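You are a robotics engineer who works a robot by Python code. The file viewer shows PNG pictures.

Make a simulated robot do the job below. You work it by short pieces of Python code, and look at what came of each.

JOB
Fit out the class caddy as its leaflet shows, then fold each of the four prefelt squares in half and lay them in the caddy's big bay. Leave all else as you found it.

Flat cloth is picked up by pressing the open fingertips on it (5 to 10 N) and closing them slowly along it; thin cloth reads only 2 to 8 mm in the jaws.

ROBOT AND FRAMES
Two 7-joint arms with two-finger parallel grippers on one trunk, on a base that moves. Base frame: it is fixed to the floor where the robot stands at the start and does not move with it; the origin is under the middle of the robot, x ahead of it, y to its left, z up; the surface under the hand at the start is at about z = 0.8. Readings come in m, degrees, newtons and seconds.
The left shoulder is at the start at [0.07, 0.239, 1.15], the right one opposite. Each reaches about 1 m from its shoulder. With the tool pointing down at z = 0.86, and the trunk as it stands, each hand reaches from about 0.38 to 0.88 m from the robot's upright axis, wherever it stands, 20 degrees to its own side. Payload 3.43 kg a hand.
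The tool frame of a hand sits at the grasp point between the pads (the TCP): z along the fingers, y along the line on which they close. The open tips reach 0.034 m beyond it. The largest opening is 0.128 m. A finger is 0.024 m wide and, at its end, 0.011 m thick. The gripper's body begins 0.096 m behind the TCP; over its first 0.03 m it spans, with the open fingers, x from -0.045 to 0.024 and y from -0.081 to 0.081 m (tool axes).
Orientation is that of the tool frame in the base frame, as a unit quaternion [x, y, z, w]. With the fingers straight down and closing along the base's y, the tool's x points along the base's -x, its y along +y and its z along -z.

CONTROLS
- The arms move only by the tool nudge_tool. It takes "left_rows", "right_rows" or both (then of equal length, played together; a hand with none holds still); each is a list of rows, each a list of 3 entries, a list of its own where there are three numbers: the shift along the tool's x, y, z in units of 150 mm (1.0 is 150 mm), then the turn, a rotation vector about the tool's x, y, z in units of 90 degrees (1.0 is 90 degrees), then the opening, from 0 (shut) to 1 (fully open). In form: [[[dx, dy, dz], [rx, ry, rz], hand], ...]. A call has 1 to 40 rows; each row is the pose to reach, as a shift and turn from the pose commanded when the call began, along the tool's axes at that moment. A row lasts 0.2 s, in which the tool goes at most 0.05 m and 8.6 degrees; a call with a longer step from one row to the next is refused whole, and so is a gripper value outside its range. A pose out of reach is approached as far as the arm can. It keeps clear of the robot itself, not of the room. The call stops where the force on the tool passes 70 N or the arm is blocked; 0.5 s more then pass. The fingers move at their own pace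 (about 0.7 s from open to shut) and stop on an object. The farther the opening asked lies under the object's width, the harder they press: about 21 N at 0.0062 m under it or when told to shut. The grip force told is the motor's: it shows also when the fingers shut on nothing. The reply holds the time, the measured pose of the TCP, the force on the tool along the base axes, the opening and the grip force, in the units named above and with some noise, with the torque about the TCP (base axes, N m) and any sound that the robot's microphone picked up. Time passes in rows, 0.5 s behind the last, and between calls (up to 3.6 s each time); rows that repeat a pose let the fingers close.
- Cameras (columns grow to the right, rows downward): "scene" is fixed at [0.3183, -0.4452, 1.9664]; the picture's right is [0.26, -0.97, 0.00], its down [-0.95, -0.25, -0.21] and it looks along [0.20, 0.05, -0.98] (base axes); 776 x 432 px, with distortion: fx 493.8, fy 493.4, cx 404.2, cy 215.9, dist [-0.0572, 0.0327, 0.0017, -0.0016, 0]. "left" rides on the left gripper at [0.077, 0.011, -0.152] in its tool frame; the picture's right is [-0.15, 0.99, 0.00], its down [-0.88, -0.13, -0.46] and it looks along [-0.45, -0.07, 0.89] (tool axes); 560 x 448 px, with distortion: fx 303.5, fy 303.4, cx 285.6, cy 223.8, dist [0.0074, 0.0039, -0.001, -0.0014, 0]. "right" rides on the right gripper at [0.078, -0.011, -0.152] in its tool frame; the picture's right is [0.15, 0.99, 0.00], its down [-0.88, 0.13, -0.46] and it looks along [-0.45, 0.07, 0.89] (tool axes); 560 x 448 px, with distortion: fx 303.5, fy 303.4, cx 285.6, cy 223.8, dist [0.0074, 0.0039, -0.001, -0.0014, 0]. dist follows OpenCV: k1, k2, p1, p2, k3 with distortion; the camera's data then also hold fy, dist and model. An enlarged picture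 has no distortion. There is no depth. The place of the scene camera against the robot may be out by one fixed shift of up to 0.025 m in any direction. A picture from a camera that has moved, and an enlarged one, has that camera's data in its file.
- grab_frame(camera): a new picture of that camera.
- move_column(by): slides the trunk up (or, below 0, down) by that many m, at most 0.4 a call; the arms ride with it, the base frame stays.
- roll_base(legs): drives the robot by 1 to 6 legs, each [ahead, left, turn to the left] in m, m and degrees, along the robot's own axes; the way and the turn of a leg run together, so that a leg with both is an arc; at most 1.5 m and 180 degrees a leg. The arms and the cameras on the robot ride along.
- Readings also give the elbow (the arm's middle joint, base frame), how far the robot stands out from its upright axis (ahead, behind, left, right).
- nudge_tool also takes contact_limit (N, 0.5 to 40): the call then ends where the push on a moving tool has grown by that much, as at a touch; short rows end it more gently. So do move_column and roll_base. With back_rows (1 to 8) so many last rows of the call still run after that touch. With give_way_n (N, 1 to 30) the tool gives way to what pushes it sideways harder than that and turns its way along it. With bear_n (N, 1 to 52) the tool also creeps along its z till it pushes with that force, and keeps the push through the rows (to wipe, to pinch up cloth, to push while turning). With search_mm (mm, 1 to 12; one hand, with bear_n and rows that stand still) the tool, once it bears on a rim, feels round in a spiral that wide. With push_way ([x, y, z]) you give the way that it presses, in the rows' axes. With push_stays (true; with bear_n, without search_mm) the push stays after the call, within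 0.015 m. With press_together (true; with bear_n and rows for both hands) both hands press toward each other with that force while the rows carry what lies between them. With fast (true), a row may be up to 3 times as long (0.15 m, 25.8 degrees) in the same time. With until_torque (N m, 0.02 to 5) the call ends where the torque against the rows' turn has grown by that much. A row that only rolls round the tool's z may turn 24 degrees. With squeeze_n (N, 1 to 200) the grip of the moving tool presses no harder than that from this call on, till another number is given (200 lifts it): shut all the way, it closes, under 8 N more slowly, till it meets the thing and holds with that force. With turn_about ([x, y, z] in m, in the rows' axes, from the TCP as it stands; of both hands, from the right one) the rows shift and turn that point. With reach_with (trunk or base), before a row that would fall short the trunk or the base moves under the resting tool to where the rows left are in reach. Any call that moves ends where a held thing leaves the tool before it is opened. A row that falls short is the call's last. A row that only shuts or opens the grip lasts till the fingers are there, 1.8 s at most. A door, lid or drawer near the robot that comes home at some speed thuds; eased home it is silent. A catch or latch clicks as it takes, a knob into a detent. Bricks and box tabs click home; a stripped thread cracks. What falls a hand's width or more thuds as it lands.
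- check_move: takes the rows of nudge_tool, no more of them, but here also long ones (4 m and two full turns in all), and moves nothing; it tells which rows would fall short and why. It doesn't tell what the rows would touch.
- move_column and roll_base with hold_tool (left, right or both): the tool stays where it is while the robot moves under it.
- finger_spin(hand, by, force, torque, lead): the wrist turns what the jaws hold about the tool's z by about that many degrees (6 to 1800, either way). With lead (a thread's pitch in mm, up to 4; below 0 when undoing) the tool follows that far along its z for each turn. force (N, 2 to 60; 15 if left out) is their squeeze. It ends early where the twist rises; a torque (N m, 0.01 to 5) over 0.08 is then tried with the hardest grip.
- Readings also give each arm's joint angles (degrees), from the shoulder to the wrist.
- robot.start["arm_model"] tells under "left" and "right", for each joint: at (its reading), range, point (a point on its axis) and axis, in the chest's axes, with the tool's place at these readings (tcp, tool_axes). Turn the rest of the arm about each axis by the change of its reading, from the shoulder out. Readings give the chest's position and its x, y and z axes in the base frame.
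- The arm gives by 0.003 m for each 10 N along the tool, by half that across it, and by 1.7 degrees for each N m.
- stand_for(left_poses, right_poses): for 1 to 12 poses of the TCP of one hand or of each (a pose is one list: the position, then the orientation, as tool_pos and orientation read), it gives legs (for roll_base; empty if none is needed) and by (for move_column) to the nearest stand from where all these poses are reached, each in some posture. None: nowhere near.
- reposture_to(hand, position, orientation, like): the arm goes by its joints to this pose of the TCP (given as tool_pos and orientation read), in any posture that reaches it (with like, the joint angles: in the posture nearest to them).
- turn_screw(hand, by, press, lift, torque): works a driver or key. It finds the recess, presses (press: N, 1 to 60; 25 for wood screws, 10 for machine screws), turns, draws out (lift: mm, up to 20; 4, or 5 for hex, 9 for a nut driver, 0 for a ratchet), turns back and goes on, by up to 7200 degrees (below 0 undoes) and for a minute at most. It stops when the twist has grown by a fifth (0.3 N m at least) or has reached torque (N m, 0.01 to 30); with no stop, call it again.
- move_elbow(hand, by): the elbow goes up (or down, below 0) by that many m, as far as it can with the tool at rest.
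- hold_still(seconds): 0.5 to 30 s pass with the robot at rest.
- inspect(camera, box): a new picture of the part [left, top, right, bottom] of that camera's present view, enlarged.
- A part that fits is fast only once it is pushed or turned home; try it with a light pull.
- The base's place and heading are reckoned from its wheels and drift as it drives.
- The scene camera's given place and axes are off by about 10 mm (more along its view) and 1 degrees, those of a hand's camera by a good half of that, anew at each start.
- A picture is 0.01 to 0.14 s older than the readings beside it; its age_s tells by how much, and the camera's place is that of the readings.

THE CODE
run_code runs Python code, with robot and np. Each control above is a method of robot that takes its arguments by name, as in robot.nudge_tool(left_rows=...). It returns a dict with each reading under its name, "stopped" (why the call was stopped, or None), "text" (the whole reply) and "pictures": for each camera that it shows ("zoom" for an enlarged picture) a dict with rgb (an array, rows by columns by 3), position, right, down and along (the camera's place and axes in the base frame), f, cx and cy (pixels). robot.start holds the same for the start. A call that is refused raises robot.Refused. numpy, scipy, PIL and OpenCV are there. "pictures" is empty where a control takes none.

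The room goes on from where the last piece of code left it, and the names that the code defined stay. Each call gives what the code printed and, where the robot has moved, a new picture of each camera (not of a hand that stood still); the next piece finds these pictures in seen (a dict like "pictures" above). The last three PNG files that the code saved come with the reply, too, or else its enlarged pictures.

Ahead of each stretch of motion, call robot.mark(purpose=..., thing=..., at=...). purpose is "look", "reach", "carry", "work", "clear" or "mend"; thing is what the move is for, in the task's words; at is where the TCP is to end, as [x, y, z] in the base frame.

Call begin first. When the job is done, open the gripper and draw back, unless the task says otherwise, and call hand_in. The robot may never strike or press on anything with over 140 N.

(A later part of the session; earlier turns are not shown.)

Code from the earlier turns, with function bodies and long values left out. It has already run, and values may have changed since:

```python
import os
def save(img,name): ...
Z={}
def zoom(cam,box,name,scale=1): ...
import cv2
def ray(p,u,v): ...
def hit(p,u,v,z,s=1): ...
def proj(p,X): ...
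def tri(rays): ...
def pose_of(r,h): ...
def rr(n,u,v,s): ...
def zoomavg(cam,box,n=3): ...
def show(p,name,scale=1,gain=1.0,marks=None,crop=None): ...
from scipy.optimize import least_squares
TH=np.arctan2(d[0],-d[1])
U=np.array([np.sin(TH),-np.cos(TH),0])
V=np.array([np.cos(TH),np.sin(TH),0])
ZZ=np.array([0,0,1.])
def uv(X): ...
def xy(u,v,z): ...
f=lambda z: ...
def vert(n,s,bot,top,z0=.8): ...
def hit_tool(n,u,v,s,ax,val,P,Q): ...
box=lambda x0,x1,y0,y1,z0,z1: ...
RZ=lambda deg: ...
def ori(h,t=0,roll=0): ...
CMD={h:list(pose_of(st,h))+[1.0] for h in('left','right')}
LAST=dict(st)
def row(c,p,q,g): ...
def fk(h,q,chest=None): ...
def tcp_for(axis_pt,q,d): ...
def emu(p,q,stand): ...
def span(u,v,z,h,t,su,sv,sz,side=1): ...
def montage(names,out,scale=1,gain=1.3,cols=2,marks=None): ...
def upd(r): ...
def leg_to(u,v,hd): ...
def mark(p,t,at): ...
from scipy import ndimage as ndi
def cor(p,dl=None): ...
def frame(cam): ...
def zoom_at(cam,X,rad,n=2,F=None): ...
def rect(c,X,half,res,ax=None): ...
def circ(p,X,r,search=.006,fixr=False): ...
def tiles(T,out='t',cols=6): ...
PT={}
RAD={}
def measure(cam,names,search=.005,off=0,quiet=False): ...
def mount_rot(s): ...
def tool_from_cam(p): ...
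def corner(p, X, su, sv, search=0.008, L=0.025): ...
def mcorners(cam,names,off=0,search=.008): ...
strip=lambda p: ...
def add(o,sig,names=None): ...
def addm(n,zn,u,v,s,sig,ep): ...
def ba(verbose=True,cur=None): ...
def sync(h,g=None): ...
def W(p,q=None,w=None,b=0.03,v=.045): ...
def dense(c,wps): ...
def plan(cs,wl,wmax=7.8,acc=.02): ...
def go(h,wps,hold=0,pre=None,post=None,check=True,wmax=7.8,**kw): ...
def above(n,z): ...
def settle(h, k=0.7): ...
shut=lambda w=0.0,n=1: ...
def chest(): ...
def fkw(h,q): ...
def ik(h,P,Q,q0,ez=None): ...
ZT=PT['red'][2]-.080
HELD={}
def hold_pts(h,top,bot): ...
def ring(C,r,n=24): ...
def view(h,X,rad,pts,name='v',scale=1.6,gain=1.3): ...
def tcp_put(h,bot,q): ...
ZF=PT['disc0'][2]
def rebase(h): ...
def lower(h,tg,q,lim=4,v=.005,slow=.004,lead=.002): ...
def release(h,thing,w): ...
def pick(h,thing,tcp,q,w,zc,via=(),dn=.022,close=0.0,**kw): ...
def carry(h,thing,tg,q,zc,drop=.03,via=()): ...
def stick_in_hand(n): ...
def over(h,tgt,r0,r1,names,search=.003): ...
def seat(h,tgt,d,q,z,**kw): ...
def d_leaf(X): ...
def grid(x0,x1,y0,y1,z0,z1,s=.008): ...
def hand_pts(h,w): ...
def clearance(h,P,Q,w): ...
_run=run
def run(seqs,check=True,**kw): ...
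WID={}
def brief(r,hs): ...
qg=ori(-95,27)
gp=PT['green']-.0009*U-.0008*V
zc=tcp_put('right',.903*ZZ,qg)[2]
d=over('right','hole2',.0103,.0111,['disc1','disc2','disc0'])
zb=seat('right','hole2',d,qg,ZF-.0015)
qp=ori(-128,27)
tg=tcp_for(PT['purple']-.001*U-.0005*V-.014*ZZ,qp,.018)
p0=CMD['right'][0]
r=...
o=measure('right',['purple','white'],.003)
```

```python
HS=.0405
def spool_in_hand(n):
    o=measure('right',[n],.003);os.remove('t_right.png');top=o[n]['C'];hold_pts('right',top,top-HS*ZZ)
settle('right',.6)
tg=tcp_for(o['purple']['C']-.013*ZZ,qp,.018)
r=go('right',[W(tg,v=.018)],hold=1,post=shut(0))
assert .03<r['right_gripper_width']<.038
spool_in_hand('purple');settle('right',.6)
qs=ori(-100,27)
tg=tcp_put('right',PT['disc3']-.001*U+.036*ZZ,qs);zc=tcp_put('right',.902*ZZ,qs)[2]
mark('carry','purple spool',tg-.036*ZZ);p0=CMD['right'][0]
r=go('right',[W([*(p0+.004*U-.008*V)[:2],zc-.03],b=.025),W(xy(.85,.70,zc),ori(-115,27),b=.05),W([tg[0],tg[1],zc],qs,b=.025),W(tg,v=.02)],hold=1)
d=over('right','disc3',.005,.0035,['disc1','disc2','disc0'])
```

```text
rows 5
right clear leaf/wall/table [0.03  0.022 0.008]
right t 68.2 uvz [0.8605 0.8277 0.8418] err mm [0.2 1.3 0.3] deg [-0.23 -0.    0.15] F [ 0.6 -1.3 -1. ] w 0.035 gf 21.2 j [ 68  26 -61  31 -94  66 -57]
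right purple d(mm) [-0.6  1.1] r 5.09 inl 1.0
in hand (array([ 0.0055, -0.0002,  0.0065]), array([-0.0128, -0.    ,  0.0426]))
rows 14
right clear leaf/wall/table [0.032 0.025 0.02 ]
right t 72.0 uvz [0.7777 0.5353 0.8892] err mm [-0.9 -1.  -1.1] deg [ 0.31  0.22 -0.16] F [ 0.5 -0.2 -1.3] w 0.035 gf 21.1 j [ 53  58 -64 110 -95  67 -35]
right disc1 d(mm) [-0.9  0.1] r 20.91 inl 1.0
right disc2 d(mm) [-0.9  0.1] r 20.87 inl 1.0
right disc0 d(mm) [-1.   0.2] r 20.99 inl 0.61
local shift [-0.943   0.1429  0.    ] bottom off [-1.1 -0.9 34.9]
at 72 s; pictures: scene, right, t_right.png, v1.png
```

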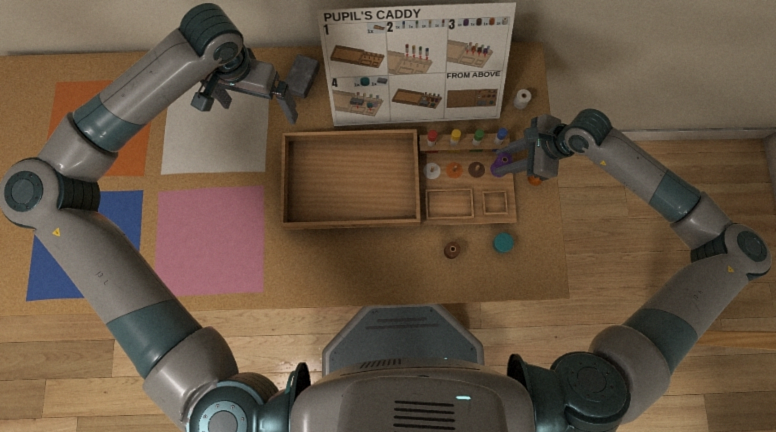

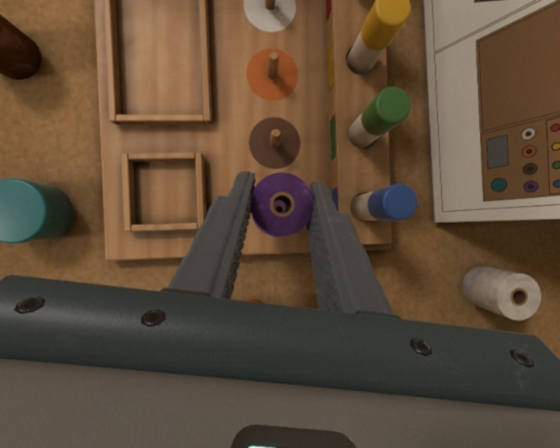

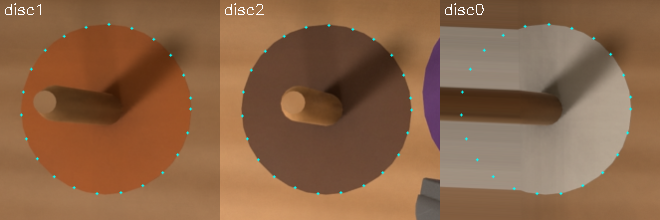

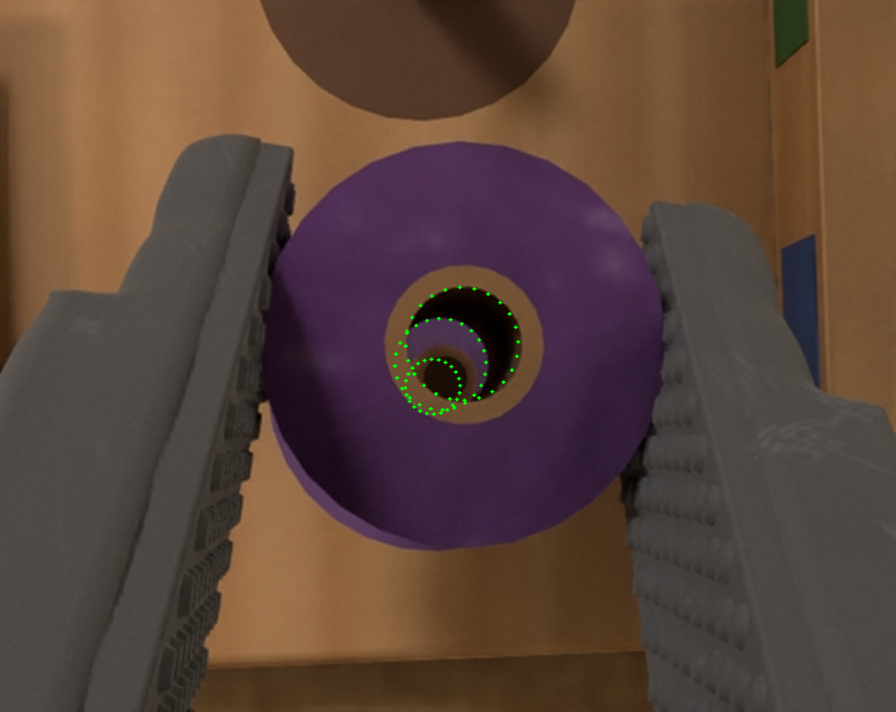

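```python
zb=seat('right','disc3',d,qs,ZF-.0017,v=.006)
assert zb<ZF+.002
settle('right',.5);release('right','purple spool',.048)
tg=tcp_for(PT['white']-.001*U+.0002*V-.013*ZZ,qs,.018)
mark('reach','white spool',tg);p0=CMD['right'][0]
r=go('right',[W([p0[0],p0[1],.935],b=.03),W([tg[0],tg[1],.935],qs,.056,b=.035),W(tg+.04*ZZ,b=0),W(tg,v=.02)],hold=1,post=shut(0))
assert .03<r['right_gripper_width']<.038
spool_in_hand('white');settle('right',.6)
tg=tcp_put('right',PT['disc0']-.001*U+.036*ZZ,qs);zc=tcp_put('right',.906*ZZ,qs)[2]
mark('carry','white spool',tg-.036*ZZ);p0=CMD['right'][0]
r=go('right',[W([p0[0],p0[1],zc],b=.035),W(xy(.76,.58,zc),b=.06),W([tg[0],tg[1],zc],qs,b=.025),W(tg,v=.02)],hold=1)
d=over('right','disc0',.005,.0035,['disc1'])
```

```text
rows 9
right clear leaf/wall/table [0.108 0.291 0.02 ]
right t 74.2 uvz [0.7787 0.537  0.8533] err mm [0.  0.5 0.6] deg [-0.28 -0.41 -0.22] F [ 0.6 -0.4 -1.1] w 0.035 gf 21.1 j [ 51  57 -66 107 -96  65 -37]
bottom [0.7712 0.5381 0.8094] floor 0.8105
right t 75.0 uvz [0.7782 0.5369 0.8523] err mm [-0.4  0.2 -0.7] deg [-0.2  -0.11 -0.09] F [ 0.7 -0.5 -0.7] w 0.048 gf 0.0 j [ 51  56 -66 107 -96  65 -37]
rows 13
right clear leaf/wall/table [0.033 0.11  0.008]
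right t 78.6 uvz [0.8525 0.719  0.8413] err mm [-0.8  0.9 -0.2] deg [-0.09  0.07  0.09] F [ 0.7 -0.5 -1.4] w 0.035 gf 20.8 j [ 61  39 -62  58 -88  75 -70]
right white d(mm) [-1.3  1. ] r 5.06 inl 0.84
in hand (array([0.0055, 0.0001, 0.006 ]), array([-0.0129,  0.0001,  0.0421]))
rows 15
right clear leaf/wall/table [0.034 0.109 0.02 ]
right t 82.0 uvz [0.6129 0.5373 0.889 ] err mm [-0.5 -0.4 -0.9] deg [-0.09  0.07  0.09] F [ 1.  -0.6 -1. ] w 0.035 gf 21.8 j [  57   40  -69  112 -107   72  -15]
right disc1 d(mm) [-1.2 -0.2] r 20.89 inl 0.93
local shift [-1.1974 -0.2009  0.    ] bottom off [-0.4 -0.3 35.1]
at 82 s; pictures: scene, right, t_right.png, v1.png
```

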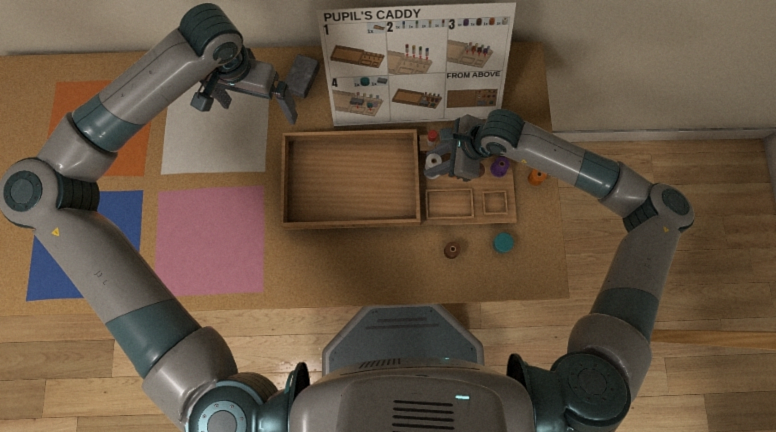

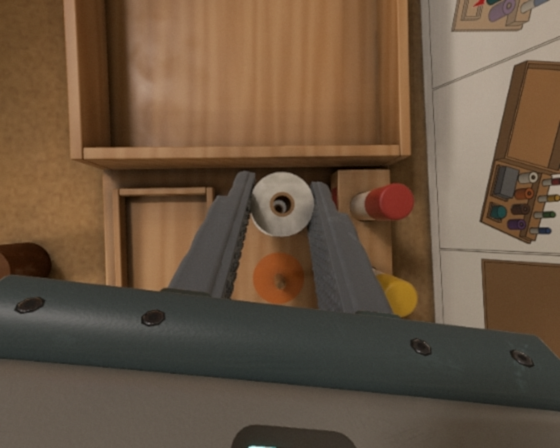

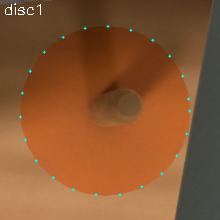

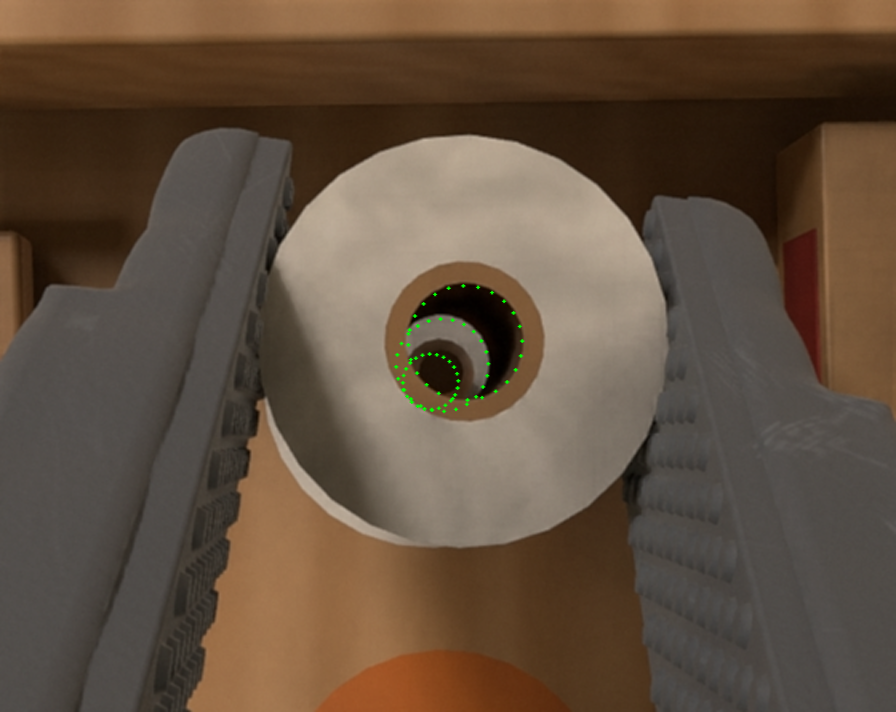

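```python
zb=seat('right','disc0',d,qs,ZF-.0017,v=.006)
assert zb<ZF+.002
settle('right',.5);release('right','white spool',.048)
tg=tcp_for(PT['orange']-.001*U-.013*ZZ,qs,.018)
mark('reach','orange spool',tg);p0=CMD['right'][0]
r=go('right',[W([p0[0],p0[1],.93],b=.025),W(xy(.70,.51,.93),b=.04),W([tg[0],tg[1],.93],qs,.056,b=.035),W(tg+.04*ZZ,b=0),W(tg,v=.02)],hold=1,post=shut(0))
assert .03<r['right_gripper_width']<.038
spool_in_hand('orange');settle('right',.6)
tg=tcp_put('right',PT['disc1']-.001*U+.036*ZZ,qs);zc=tcp_put('right',.872*ZZ,qs)[2]
mark('carry','orange spool',tg-.036*ZZ);p0=CMD['right'][0]
r=go('right',[W([p0[0],p0[1],zc],b=.025),W(xy(.76,.52,zc),b=.04),W([tg[0],tg[1],zc],qs,b=.018),W(tg,v=.02)],hold=1)
d=over('right','disc1',.005,.0035,['disc2','white'][:1])
```

```text
rows 9
right clear leaf/wall/table [0.104 0.29  0.019]
right t 84.3 uvz [0.6132 0.5382 0.8528] err mm [-0.1  0.7  0.6] deg [ 0.39 -0.06  0.05] F [ 0.8 -0.2 -0.9] w 0.035 gf 20.9 j [  54   39  -71  110 -110   68  -17]
bottom [0.6057 0.5399 0.8094] floor 0.8105
right t 85.0 uvz [0.6139 0.5381 0.8529] err mm [0.7 0.2 0.4] deg [0.04 0.01 0.06] F [ 0.5 -0.7 -1.5] w 0.048 gf 0.2 j [  54   39  -71  110 -110   68  -17]
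rows 14
right clear leaf/wall/table [0.101 0.29  0.008]
right t 88.7 uvz [0.8714 0.5115 0.8415] err mm [ 1.  -0.4  0. ] deg [-0.01  0.11 -0.01] F [ 0.9 -0.6 -0.4] w 0.035 gf 20.7 j [ 47  66 -65 104 -88  61 -52]
right orange d(mm) [-0.8 -0.3] r 5.04 inl 0.86
in hand (array([ 0.0066, -0.0001,  0.0068]), array([-0.0119, -0.    ,  0.0429]))
rows 10
right clear leaf/wall/table [0.121 0.291 0.02 ]
right t 91.1 uvz [0.669  0.5374 0.89  ] err mm [-0.6  0.2 -0. ] deg [-0.01  0.11 -0.01] F [ 1.  -0.6 -1.3] w 0.035 gf 20.7 j [  56   46  -67  112 -103   70  -21]
right disc2 d(mm) [-1.  -0.1] r 20.86 inl 1.0
local shift [-0.9617 -0.0784  0.    ] bottom off [-0.8  0.3 36. ]
at 91 s; pictures: scene, right, t_right.png, v1.png
```

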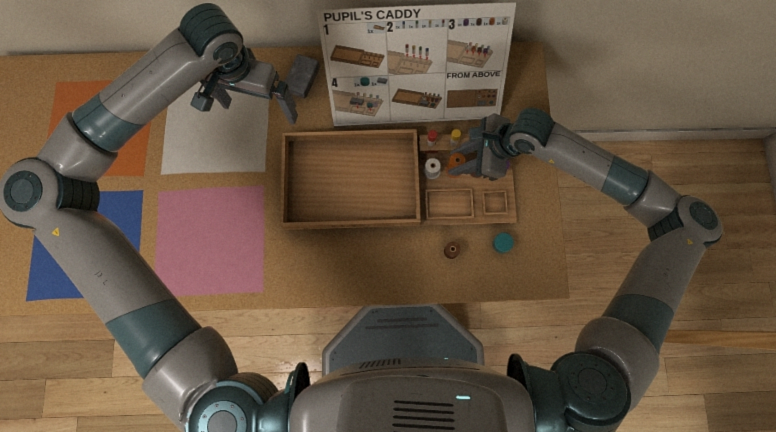

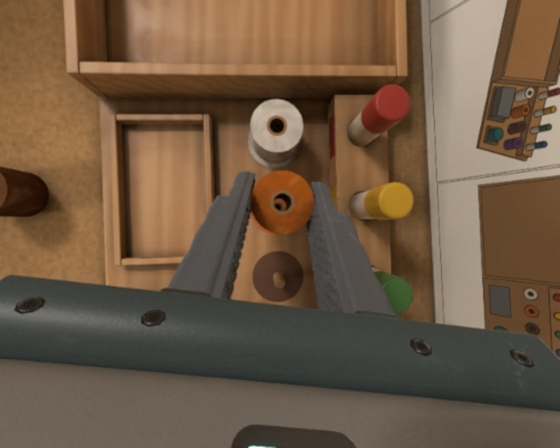

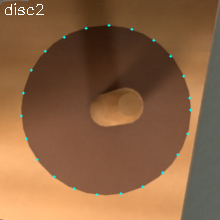

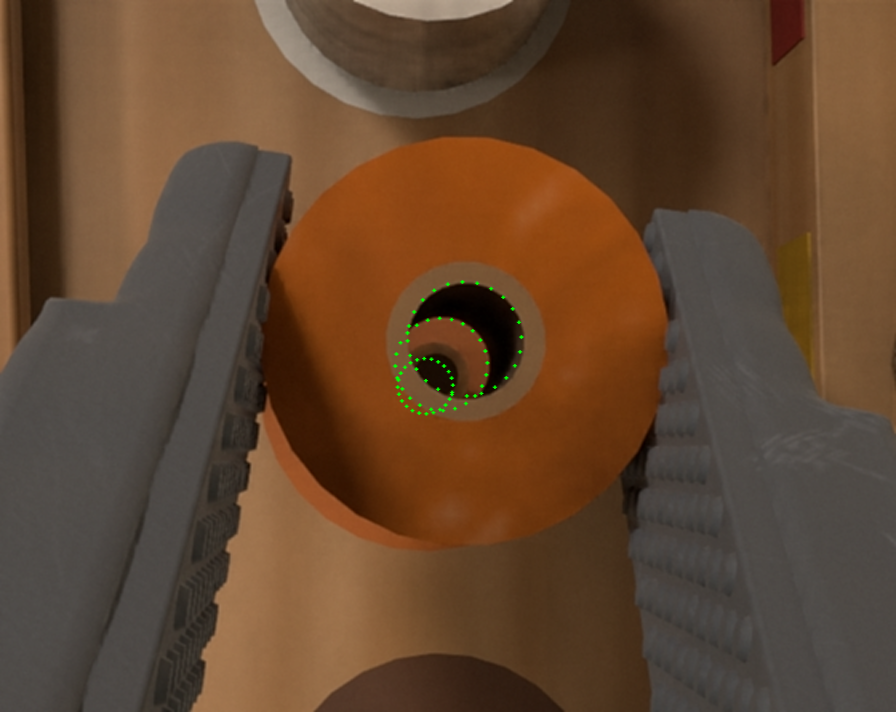

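```python
zb=seat('right','disc1',d,qs,ZF-.0017,v=.006)
assert zb<ZF+.002
settle('right',.5);release('right','orange spool',.048)
qb=ori(-85,27)
tg=tcp_for(PT['brown']-.001*U-.013*ZZ,qb,.018)
mark('reach','brown spool',tg);p0=CMD['right'][0]
r=go('right',[W([p0[0],p0[1],.91],b=.022),W([tg[0],tg[1],.90],qb,.056,b=.022),W(tg+.035*ZZ,b=0),W(tg,v=.02)],hold=1,post=shut(0))
assert .03<r['right_gripper_width']<.038
spool_in_hand('brown');settle('right',.6)
tg=tcp_put('right',PT['disc2']-.001*U+.036*ZZ,qs);zc=tcp_put('right',.868*ZZ,qs)[2]
mark('carry','brown spool',tg-.036*ZZ);p0=CMD['right'][0]
r=go('right',[W([*(p0+.004*U+.012*V)[:2],zc-.012],b=.025),W([tg[0],tg[1],zc],qs,b=.016),W(tg,v=.02)],hold=1)
PT['orangeP']=PT['disc1']+HS*ZZ;PT['whiteP']=PT['disc0']+HS*ZZ;RAD['orangeP']=RAD['whiteP']=.005
d=over('right','disc2',.005,.0035,['orangeP','whiteP'])
```

```text
rows 9
right clear leaf/wall/table [0.105 0.291 0.019]
right t 93.3 uvz [0.6699 0.5371 0.8537] err mm [0.2 0.  1.3] deg [-0.11 -0.37  0.07] F [ 1.  -0.9  0.7] w 0.035 gf 20.7 j [  53   45  -69  110 -106   68  -23]
bottom [0.6614 0.5385 0.8101] floor 0.8105
right t 93.9 uvz [0.6699 0.5371 0.8525] err mm [ 0.1  0.  -0.6] deg [-0.05 -0.18  0.04] F [ 0.3 -0.2 -0.9] w 0.048 gf 0.0 j [  53   45  -69  110 -106   68  -23]
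rows 12
right clear leaf/wall/table [0.103 0.291 0.008]
right t 97.3 uvz [0.6505 0.3399 0.8406] err mm [ 0.4 -0.7 -0.9] deg [-0.01 -0.12 -0.15] F [ 0.7  0.3 -1. ] w 0.0345 gf 20.6 j [  44   52  -76  136 -118   68  -17]
right brown d(mm) [-0.7 -0.8] r 4.83 inl 0.84
in hand (array([ 0.0064, -0.0001,  0.0056]), array([-0.0119, -0.0001,  0.0417]))
rows 10
right clear leaf/wall/table [0.122 0.291 0.018]
right t 99.6 uvz [0.7248 0.5371 0.8894] err mm [0.8 0.3 0.3] deg [0.26 0.15 0.02] F [ 0.6 -0.6 -1. ] w 0.0345 gf 21.1 j [ 55  53 -66 112 -99  68 -28]
right orangeP d(mm) [-0.3 -0.1] r 5.05 inl 1.0
right whiteP d(mm) [-0.8  0.6] r 5.05 inl 1.0
local shift [-0.5489  0.2455  0.    ] bottom off [ 0.3  0.2 36.3]
at 100 s; pictures: scene, right, t_right.png, v1.png
```

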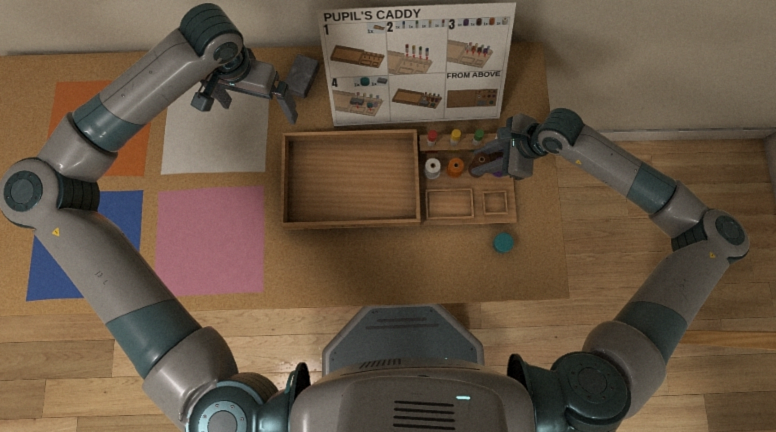

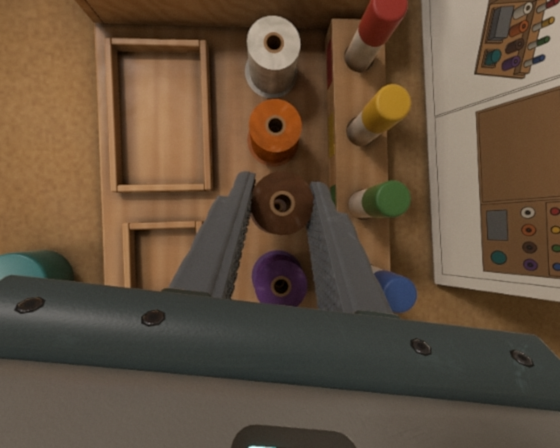

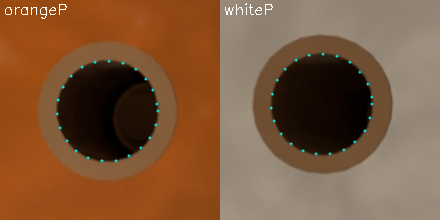

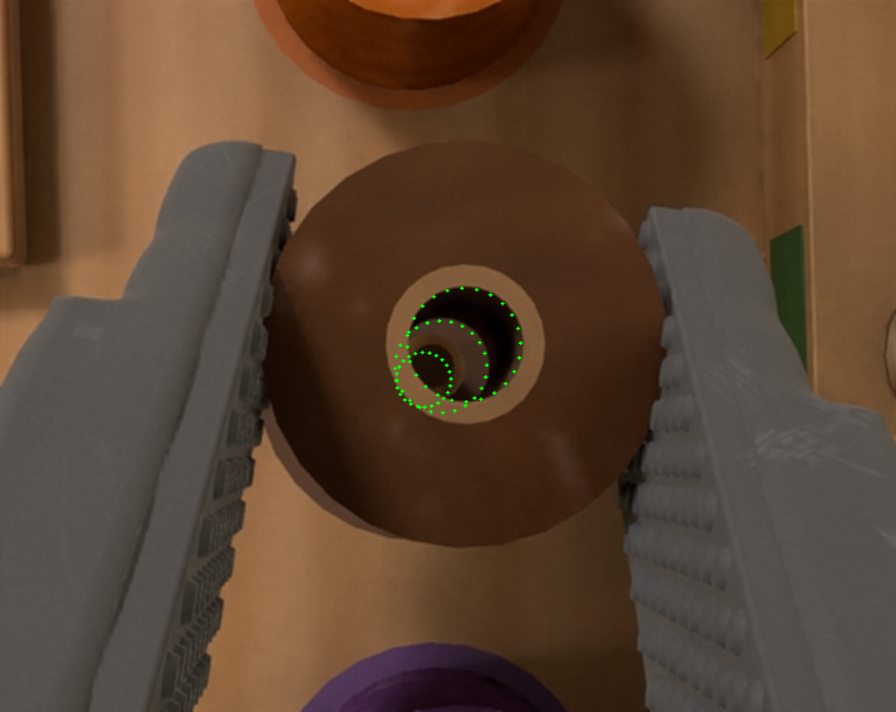

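```python
zb=seat('right','disc2',-.0009*U,qs,ZF-.0015,v=.006)
cB=cor(Z['sB']);ZR=ZF+.009
FB=np.array([hit(cB,u,v,ZR,2) for u,v in [(288,312),(840,297),(864,629),(302,644)]]);FS=np.array([hit(cB,u,v,ZR,2) for u,v in [(1022,331),(1282,324),(1302,577),(1039,584)]])
print(uv(FB),uv(FB.mean(0)),uv(FS),uv(FS.mean(0)))
PT['fsmall']=FS.mean(0);PT['fbig']=FB.mean(0)
Xb=xy(.29,.80,.83)
p=zoom_at('left',Xb,.06,3);Z['lb']=p;show(p,'lb',2,1.4)
p=zoom_at('scene',Xb,.05,3);Z['sb']=p;show(p,'sb',2,1.7)
```

```text
rows 9
right clear leaf/wall/table [0.106 0.291 0.019]
right t 101.8 uvz [0.7233 0.5366 0.8526] err mm [-0.8 -0.3  0.9] deg [-0.09 -0.19 -0.01] F [ 1.1 -0.4  1.5] w 0.0345 gf 21.0 j [  52   51  -68  109 -101   66  -30]
bottom [0.7152 0.5378 0.81  ] floor 0.8105
[[0.5926 0.4851 0.8195]
 [0.6961 0.4842 0.8195]
 [0.6961 0.4204 0.8195]
 [0.5919 0.4215 0.8195]] [0.6442 0.4528 0.8195] [[0.7298 0.4763 0.8195]
 [0.7787 0.4758 0.8195]
 [0.7782 0.4272 0.8195]
 [0.7292 0.4277 0.8195]] [0.754  0.4517 0.8195]
at 102 s; pictures: scene, right, lb.png, sb.png
```

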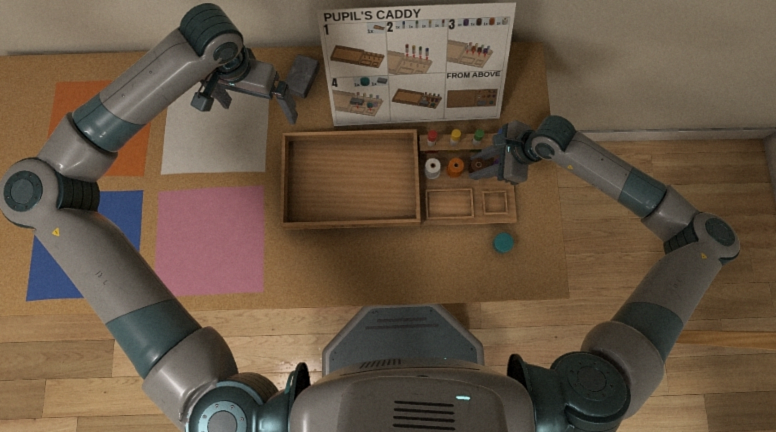

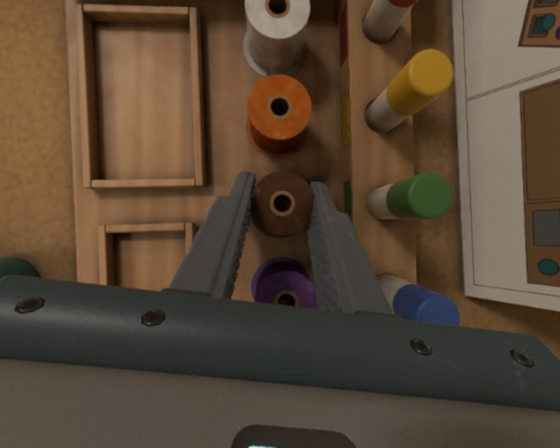

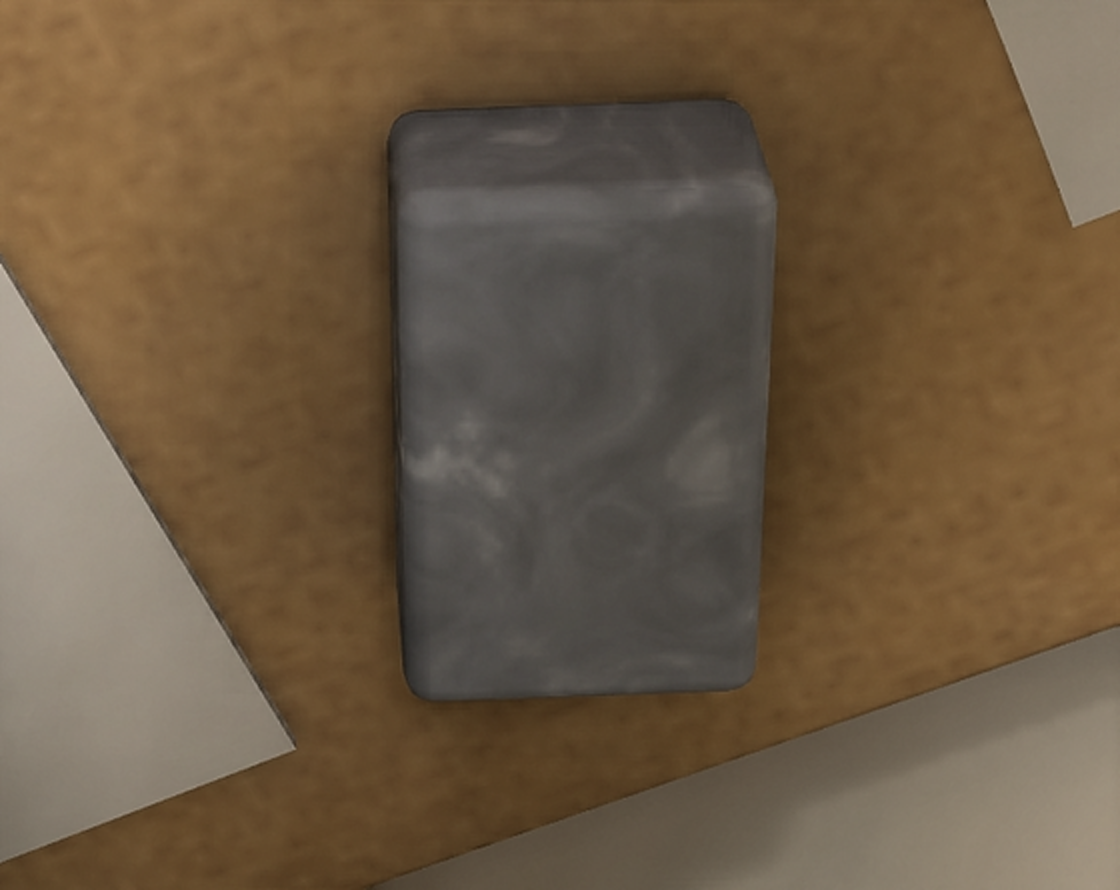

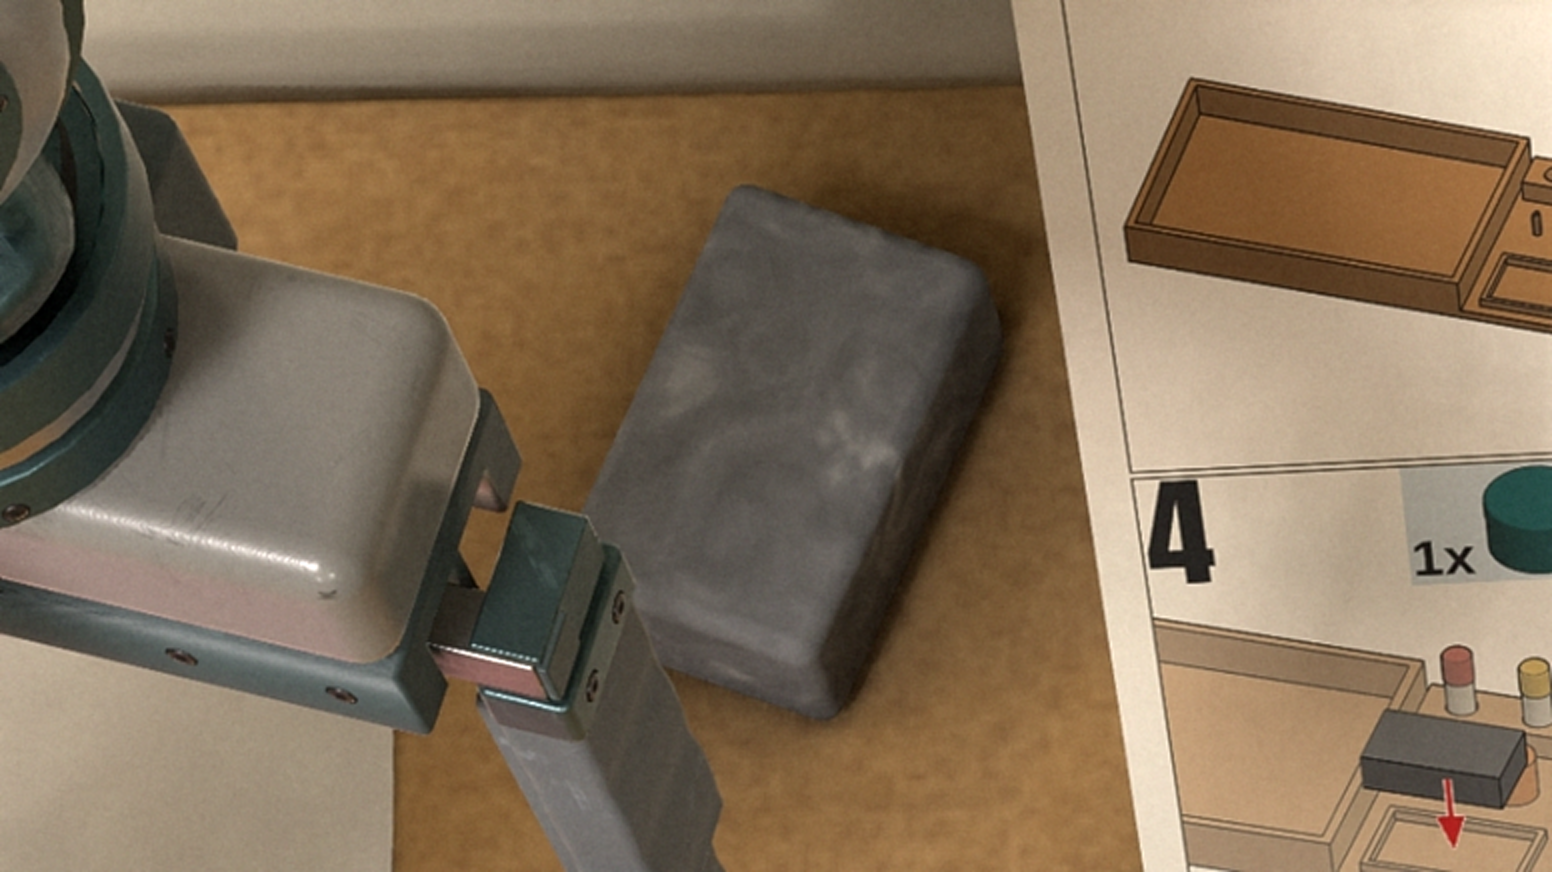

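```python
print(uv(PT['tin']))
settle('right',.5);release('right','brown spool',.048)
qt=ori(-85,0);HT=PT['tin'][2]-ZT
tg=above('tin',ZT+.013+.034)-.0003*U
mark('reach','teal tin',tg);p0=CMD['right'][0]
r=go('right',[W([p0[0],p0[1],.912],b=.022),W([tg[0],tg[1],.895],qt,.066,b=.02),W(tg+.025*ZZ,b=0),W(tg,v=.02)],hold=1,post=shut(0))
assert .04<r['right_gripper_width']<.05
RAD['tin']=.0225
o=measure('right',['tin'],.003);top=o['tin']['C'];hold_pts('right',top,top-HT*ZZ)
view('right',top-.015*ZZ,.032,np.vstack([ring(top,.0225),ring(top-HT*ZZ,.022)]),'v0')
settle('right',.6)
tg=tcp_put('right',PT['fsmall']+.005*ZZ-.0003*U,qt);zc=tg[2]+.014
mark('carry','teal tin',tg-.014*ZZ);p0=CMD['right'][0]
r=go('right',[W([p0[0],p0[1],zc],b=.02),W([tg[0],tg[1],zc],qt,b=.012),W(tg,v=.02)],hold=1)
def boxpts(F,n=8): return np.vstack([np.linspace(F[i],F[(i+1)%4],n,endpoint=False) for i in range(4)])
P,Q=pose_of(LAST,'right');top,bot=[P+Q.apply(a) for a in HELD['right']]
view('right',bot,.04,np.vstack([ring(top,.0225),ring(bot,.022),boxpts(FS),boxpts(FB,16)]),'v1',2);print(uv(bot-PT['fsmall'])*1e3)
```

```text
[0.7654 0.3529 0.829 ]
right t 103.0 uvz [0.7234 0.5363 0.8509] err mm [-0.3 -0.4 -1.2] deg [-0.1  -0.    0.01] F [ 0.9 -0.9 -1. ] w 0.0475 gf 0.0 j [  52   51  -68  109 -101   65  -30]
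rows 11
right clear leaf/wall/table [0.104 0.291 0.013]
right t 106.4 uvz [0.7651 0.3524 0.8437] err mm [ 0.  -0.5 -0.6] deg [-0.16  0.02  0.16] F [0.2 0.7 0.4] w 0.044 gf 20.9 j [  54   55  -82  139 -120   91  -13]
right tin d(mm) [-0.1 -0.4] r 22.73 inl 0.72
in hand (array([-0.0002,  0.0001,  0.0147]), array([-0.0002,  0.0002,  0.0464]))
rows 7
right clear leaf/wall/table [0.191 0.37  0.022]
right t 108.2 uvz [0.7535 0.4519 0.8707] err mm [-0.   0.3 -0.3] deg [-0.02 -0.16 -0.34] F [ 0.5 -0.   0.3] w 0.044 gf 21.1 j [  61   49  -78  125 -112   92  -22]
[-0.183   0.3204  4.7354]
at 108 s; pictures: scene, right, t_right.png, v0.png, v1.png
```

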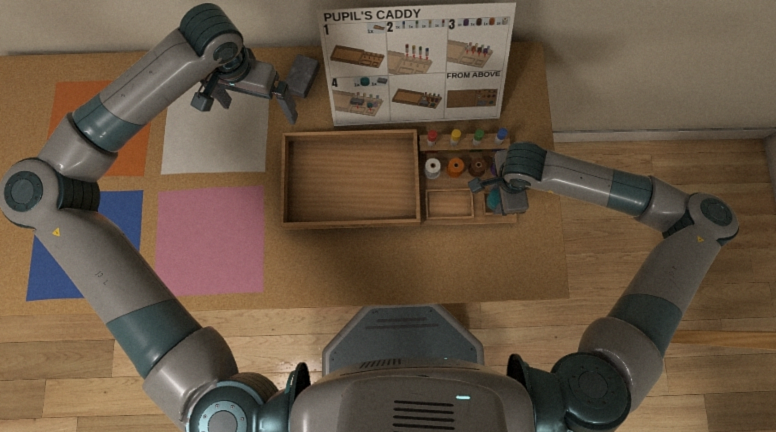

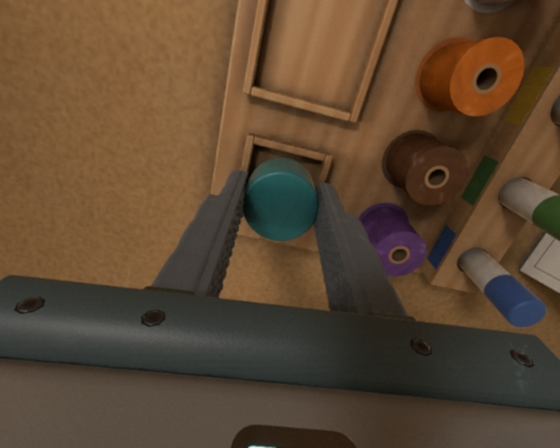

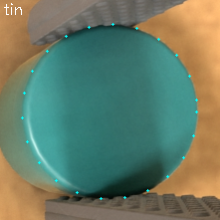

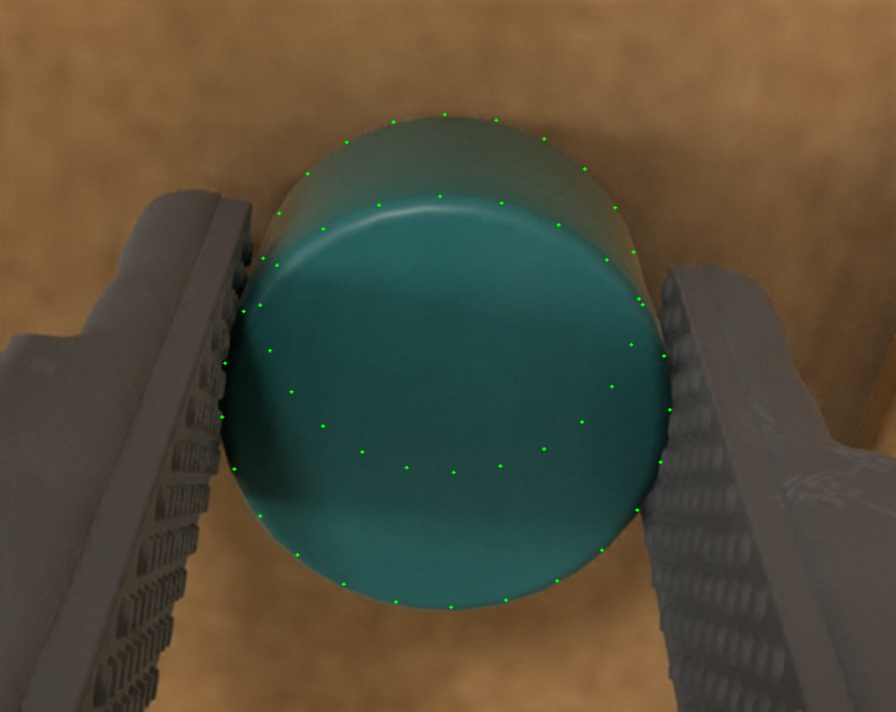

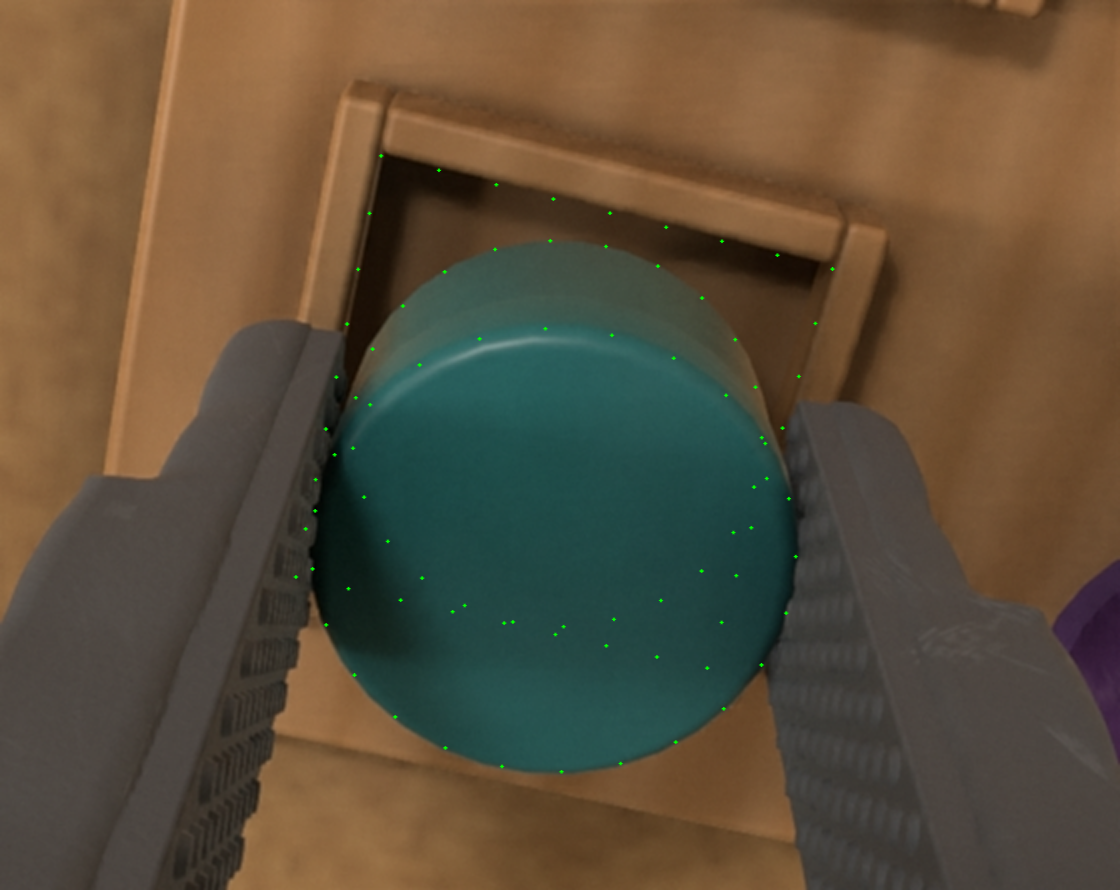

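```python
zb=seat('right','fsmall',-.0004*U,qt,ZF-.0015,v=.005)
def sil_points(p,X,prior,band=.006):
    # edge points of the grey block against the brown table, found along normals of the prior outline
    c=cor(p);a=ndi.gaussian_filter(p['rgb'],(1,1,0));ch=(a[...,0]-a[...,2])/(a[...,0]+a[...,2]+1)
    hull=cv2.convexHull(proj(c,prior).astype(np.float32))[:,0];cen=hull.mean(0);out=[];bp=band*c['f']/np.linalg.norm(X-c['position'])
    for A,B in zip(hull,np.roll(hull,-1,0)):
        L=np.linalg.norm(B-A)
        if L<15: continue
        n=np.array([B[1]-A[1],A[0]-B[0]])/L;n*=np.sign(n@(A-cen))
        for s in np.arange(.12,.89,6/L):
            t=np.linspace(-bp,bp,int(4*bp));Pp=A+s*(B-A)+t[:,None]*n
            if Pp.min()<1 or Pp[:,0].max()>a.shape[1]-2 or Pp[:,1].max()>a.shape[0]-2: continue
            v=ndi.map_coordinates(ch,[Pp[:,1],Pp[:,0]],order=1);g=np.gradient(v)
            if v[-5:].mean()-v[:5].mean()>.12: out.append(Pp[g.argmax()])
    return np.array(out)
def blockpts(x):
    return xy(x[0],x[1],ZT)+RZ(np.degrees(TH)+x[2]).apply(box(-x[3]/2,x[3]/2,-x[4]/2,x[4]/2,0,x[5]))
def fit_block(names,x0):
    RY=[]
    for n in names:
        c=cor(Z[n]);S=sil_points(Z[n],xy(x0[0],x0[1],.82),blockpts(x0));RY+=[ray(c,*s) for s in S];Z[n]['S']=S
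    O=np.array([r[0] for r in RY]);D=np.array([r[1] for r in RY])
    def f(x):
        Ri=RZ(np.degrees(TH)+x[2]).inv();C=xy(x[0],x[1],ZT+x[5]/2);o=Ri.apply(O-C);d=Ri.apply(D);t=-(o*d).sum(1)[:,None]+np.linspace(-.07,.07,281)
        q=np.abs(o[:,None]+t[...,None]*d[:,None])-(x[3:6]/2-x[6]);sd=np.linalg.norm(np.maximum(q,0),axis=-1)+np.minimum(q.max(-1),0)-x[6]
        return np.r_[sd.min(1)/.0003,(x[6]-.004)/.002]
    s=least_squares(f,x0,loss='cauchy',x_scale=[.001,.001,1,.001,.001,.001,.001]);print(s.x,np.median(np.abs(s.fun))*.3);return s.x
BX=fit_block(['lb','sb','sH'],np.array([.290,.803,-20,.1,.06,.03,.004]));BX=fit_block(['lb','sb','sH'],BX)
for n in('lb','sb'): show(Z[n],n,1.3,1.4,marks=np.vstack([Z[n]['S'],proj(cor(Z[n]),blockpts(BX))]))
for t in(-30,-35,-40,-45):
  for off in(0,.01,.02):
    qq=ori(BX[2],t);G=xy(BX[0],BX[1],ZT+.0225)-off*RZ(BX[2]).apply(V);P=tcp_for(G,qq,.028)
    print(t,off,[tuple(map(float,clearance('left',P-a*qq.apply([0,0,1]),qq,.076))) for a in(0,.03,.06)],tuple(map(float,clearance('left',P+.05*ZZ,qq,.06))))
```

```text
rows 6
right clear leaf/wall/table [0.191 0.37  0.024]
right t 109.7 uvz [0.7533 0.4519 0.8563] err mm [-0.1  0.4  0.8] deg [ 0.07 -0.09  0.16] F [ 0.5 -0.3  2.3] w 0.044 gf 21.0 j [  60   49  -78  124 -113   91  -23]
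bottom [0.7535 0.4522 0.8099] floor 0.8105
[  0.2876   0.804  -22.6544   0.0997   0.0598   0.0356   0.0058] 0.11144206008259451
[  0.2875   0.8041 -22.6804   0.0997   0.0598   0.0355   0.0058] 0.10854273972780905
-30 0 [(0.027, 0.06, 0.011), (0.033, 0.074, 0.037), (0.039, 0.087, 0.063)] (0.035, 0.063, 0.061)
-30 0.01 [(0.031, 0.069, 0.011), (0.037, 0.083, 0.037), (0.043, 0.097, 0.063)] (0.039, 0.072, 0.061)
-30 0.02 [(0.035, 0.078, 0.011), (0.041, 0.092, 0.037), (0.047, 0.106, 0.063)] (0.043, 0.081, 0.061)
-35 0 [(0.027, 0.06, 0.011), (0.034, 0.076, 0.035), (0.041, 0.092, 0.06)] (0.035, 0.063, 0.061)
-35 0.01 [(0.031, 0.069, 0.011), (0.038, 0.085, 0.035), (0.045, 0.101, 0.06)] (0.039, 0.072, 0.061)
-35 0.02 [(0.035, 0.078, 0.011), (0.042, 0.094, 0.035), (0.049, 0.11, 0.06)] (0.043, 0.081, 0.061)
-40 0 [(0.027, 0.06, 0.01), (0.035, 0.078, 0.033), (0.043, 0.096, 0.056)] (0.035, 0.063, 0.06)
-40 0.01 [(0.031, 0.069, 0.01), (0.039, 0.087, 0.033), (0.047, 0.105, 0.056)] (0.039, 0.072, 0.06)
-40 0.02 [(0.035, 0.078, 0.01), (0.043, 0.096, 0.033), (0.051, 0.114, 0.056)] (0.043, 0.082, 0.06)
-45 0 [(0.028, 0.06, 0.01), (0.036, 0.08, 0.031), (0.045, 0.099, 0.052)] (0.035, 0.063, 0.06)
-45 0.01 [(0.032, 0.07, 0.01), (0.04, 0.089, 0.031), (0.049, 0.109, 0.052)] (0.039, 0.073, 0.06)
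-45 0.02 [(0.036, 0.079, 0.01), (0.044, 0.098, 0.031), (0.053, 0.118, 0.052)] (0.043, 0.082, 0.06)
at 110 s; pictures: scene, right, lb.png, sb.png
```

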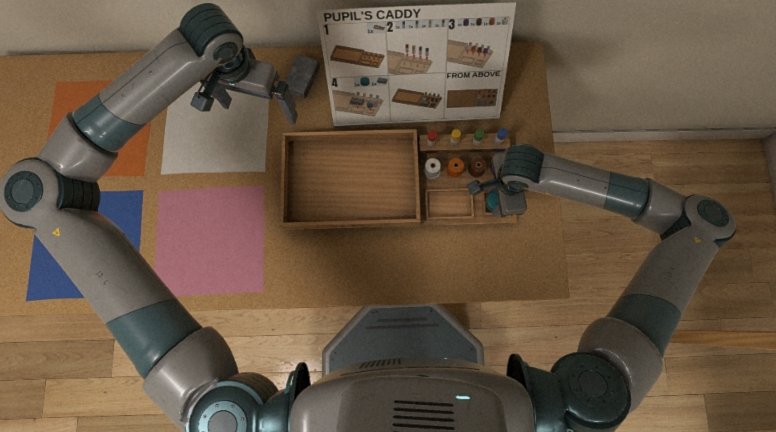

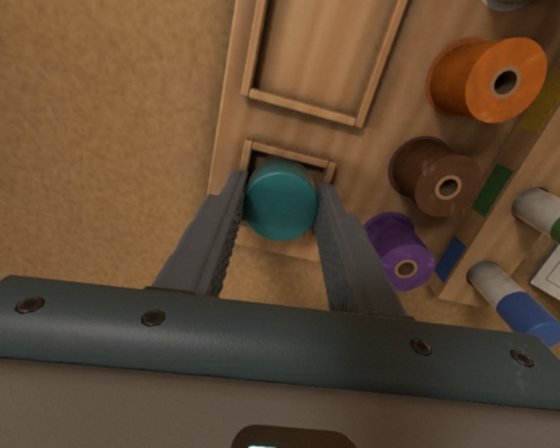

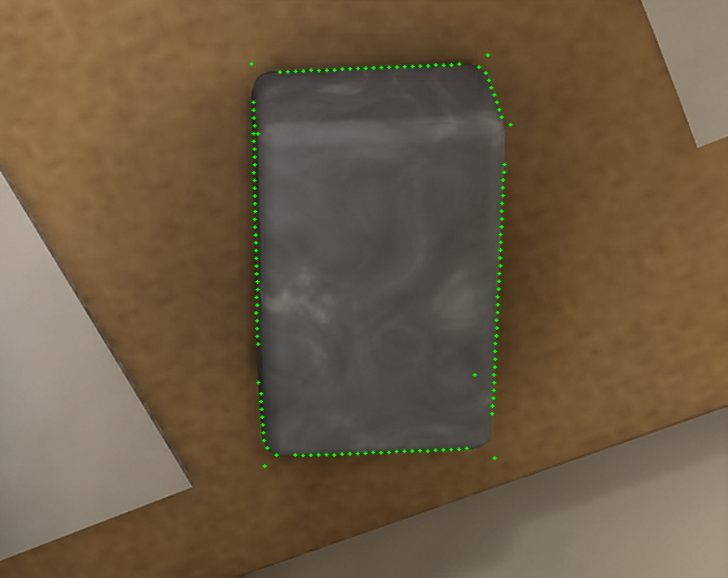

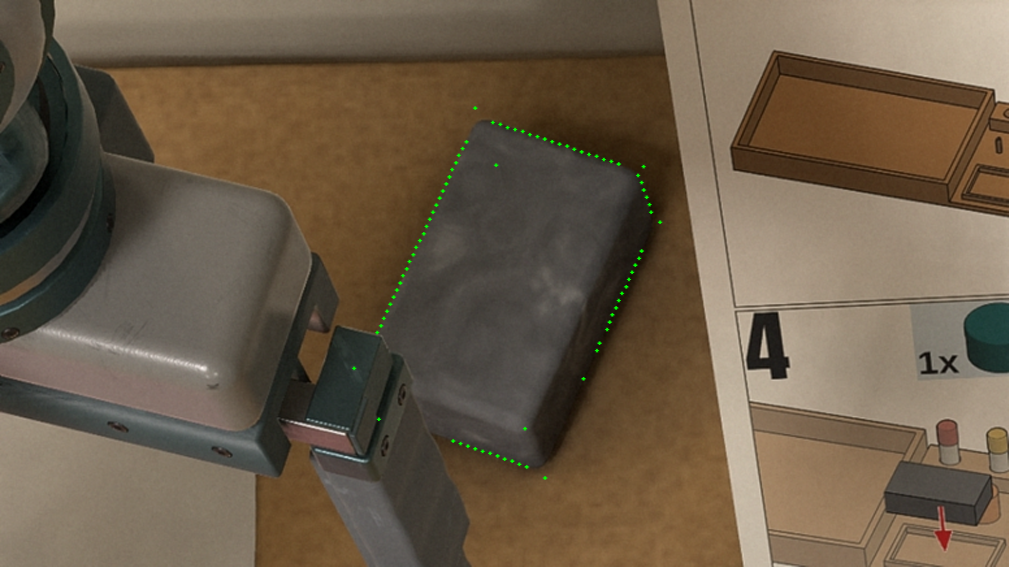

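```python
settle('right',.5)
c=CMD['right'];end=xy(.85,.45,.975);mark('clear','teal tin',end)
r=go('right',[W(c[0]+.06*ZZ,b=.03),W(end,ori(-90),.06)],pre=[(c[0],c[1],.058/.128)])
sync('left')
qk=ori(BX[2],-25);G=xy(BX[0],BX[1],ZT+.0235);tk=tcp_for(G,qk,.028);az=qk.apply([0,0,1])
print(clearance('left',tk,qk,.078))
mark('reach','grey block',tk)
r=go('left',[W(tk-.10*az,qk,.082,b=.04),W(tk-.04*az,None,.08,v=.03)],hold=1)
Z['lb2']=view('left',G,.06,blockpts(BX),'lb2',1.8)
```

```text
rows 7
right clear leaf/wall/table [0.184 0.369 0.025]
right t 112.0 uvz [0.8503 0.4505 0.9744] err mm [ 0.3  0.5 -0.6] deg [-0.21  0.28  0.07] F [0.  0.  0.2] w 0.0612 gf 0.0 j [ 68  63 -70 127 -97  96 -28]
(np.float64(0.024), np.float64(0.059), np.float64(0.013))
rows 10
left clear leaf/wall/table [0.032 0.075 0.049]
left t 115.1 uvz [0.2761 0.7768 0.8832] err mm [-0.4 -0.7  0.8] deg [0.01 0.08 0.04] F [-0.5 -0.1  0. ] w 0.0805 gf 0.0 j [ 72  37 -82  76  69 -59  19]
at 115 s; pictures: scene, right, left, lb2.png
```

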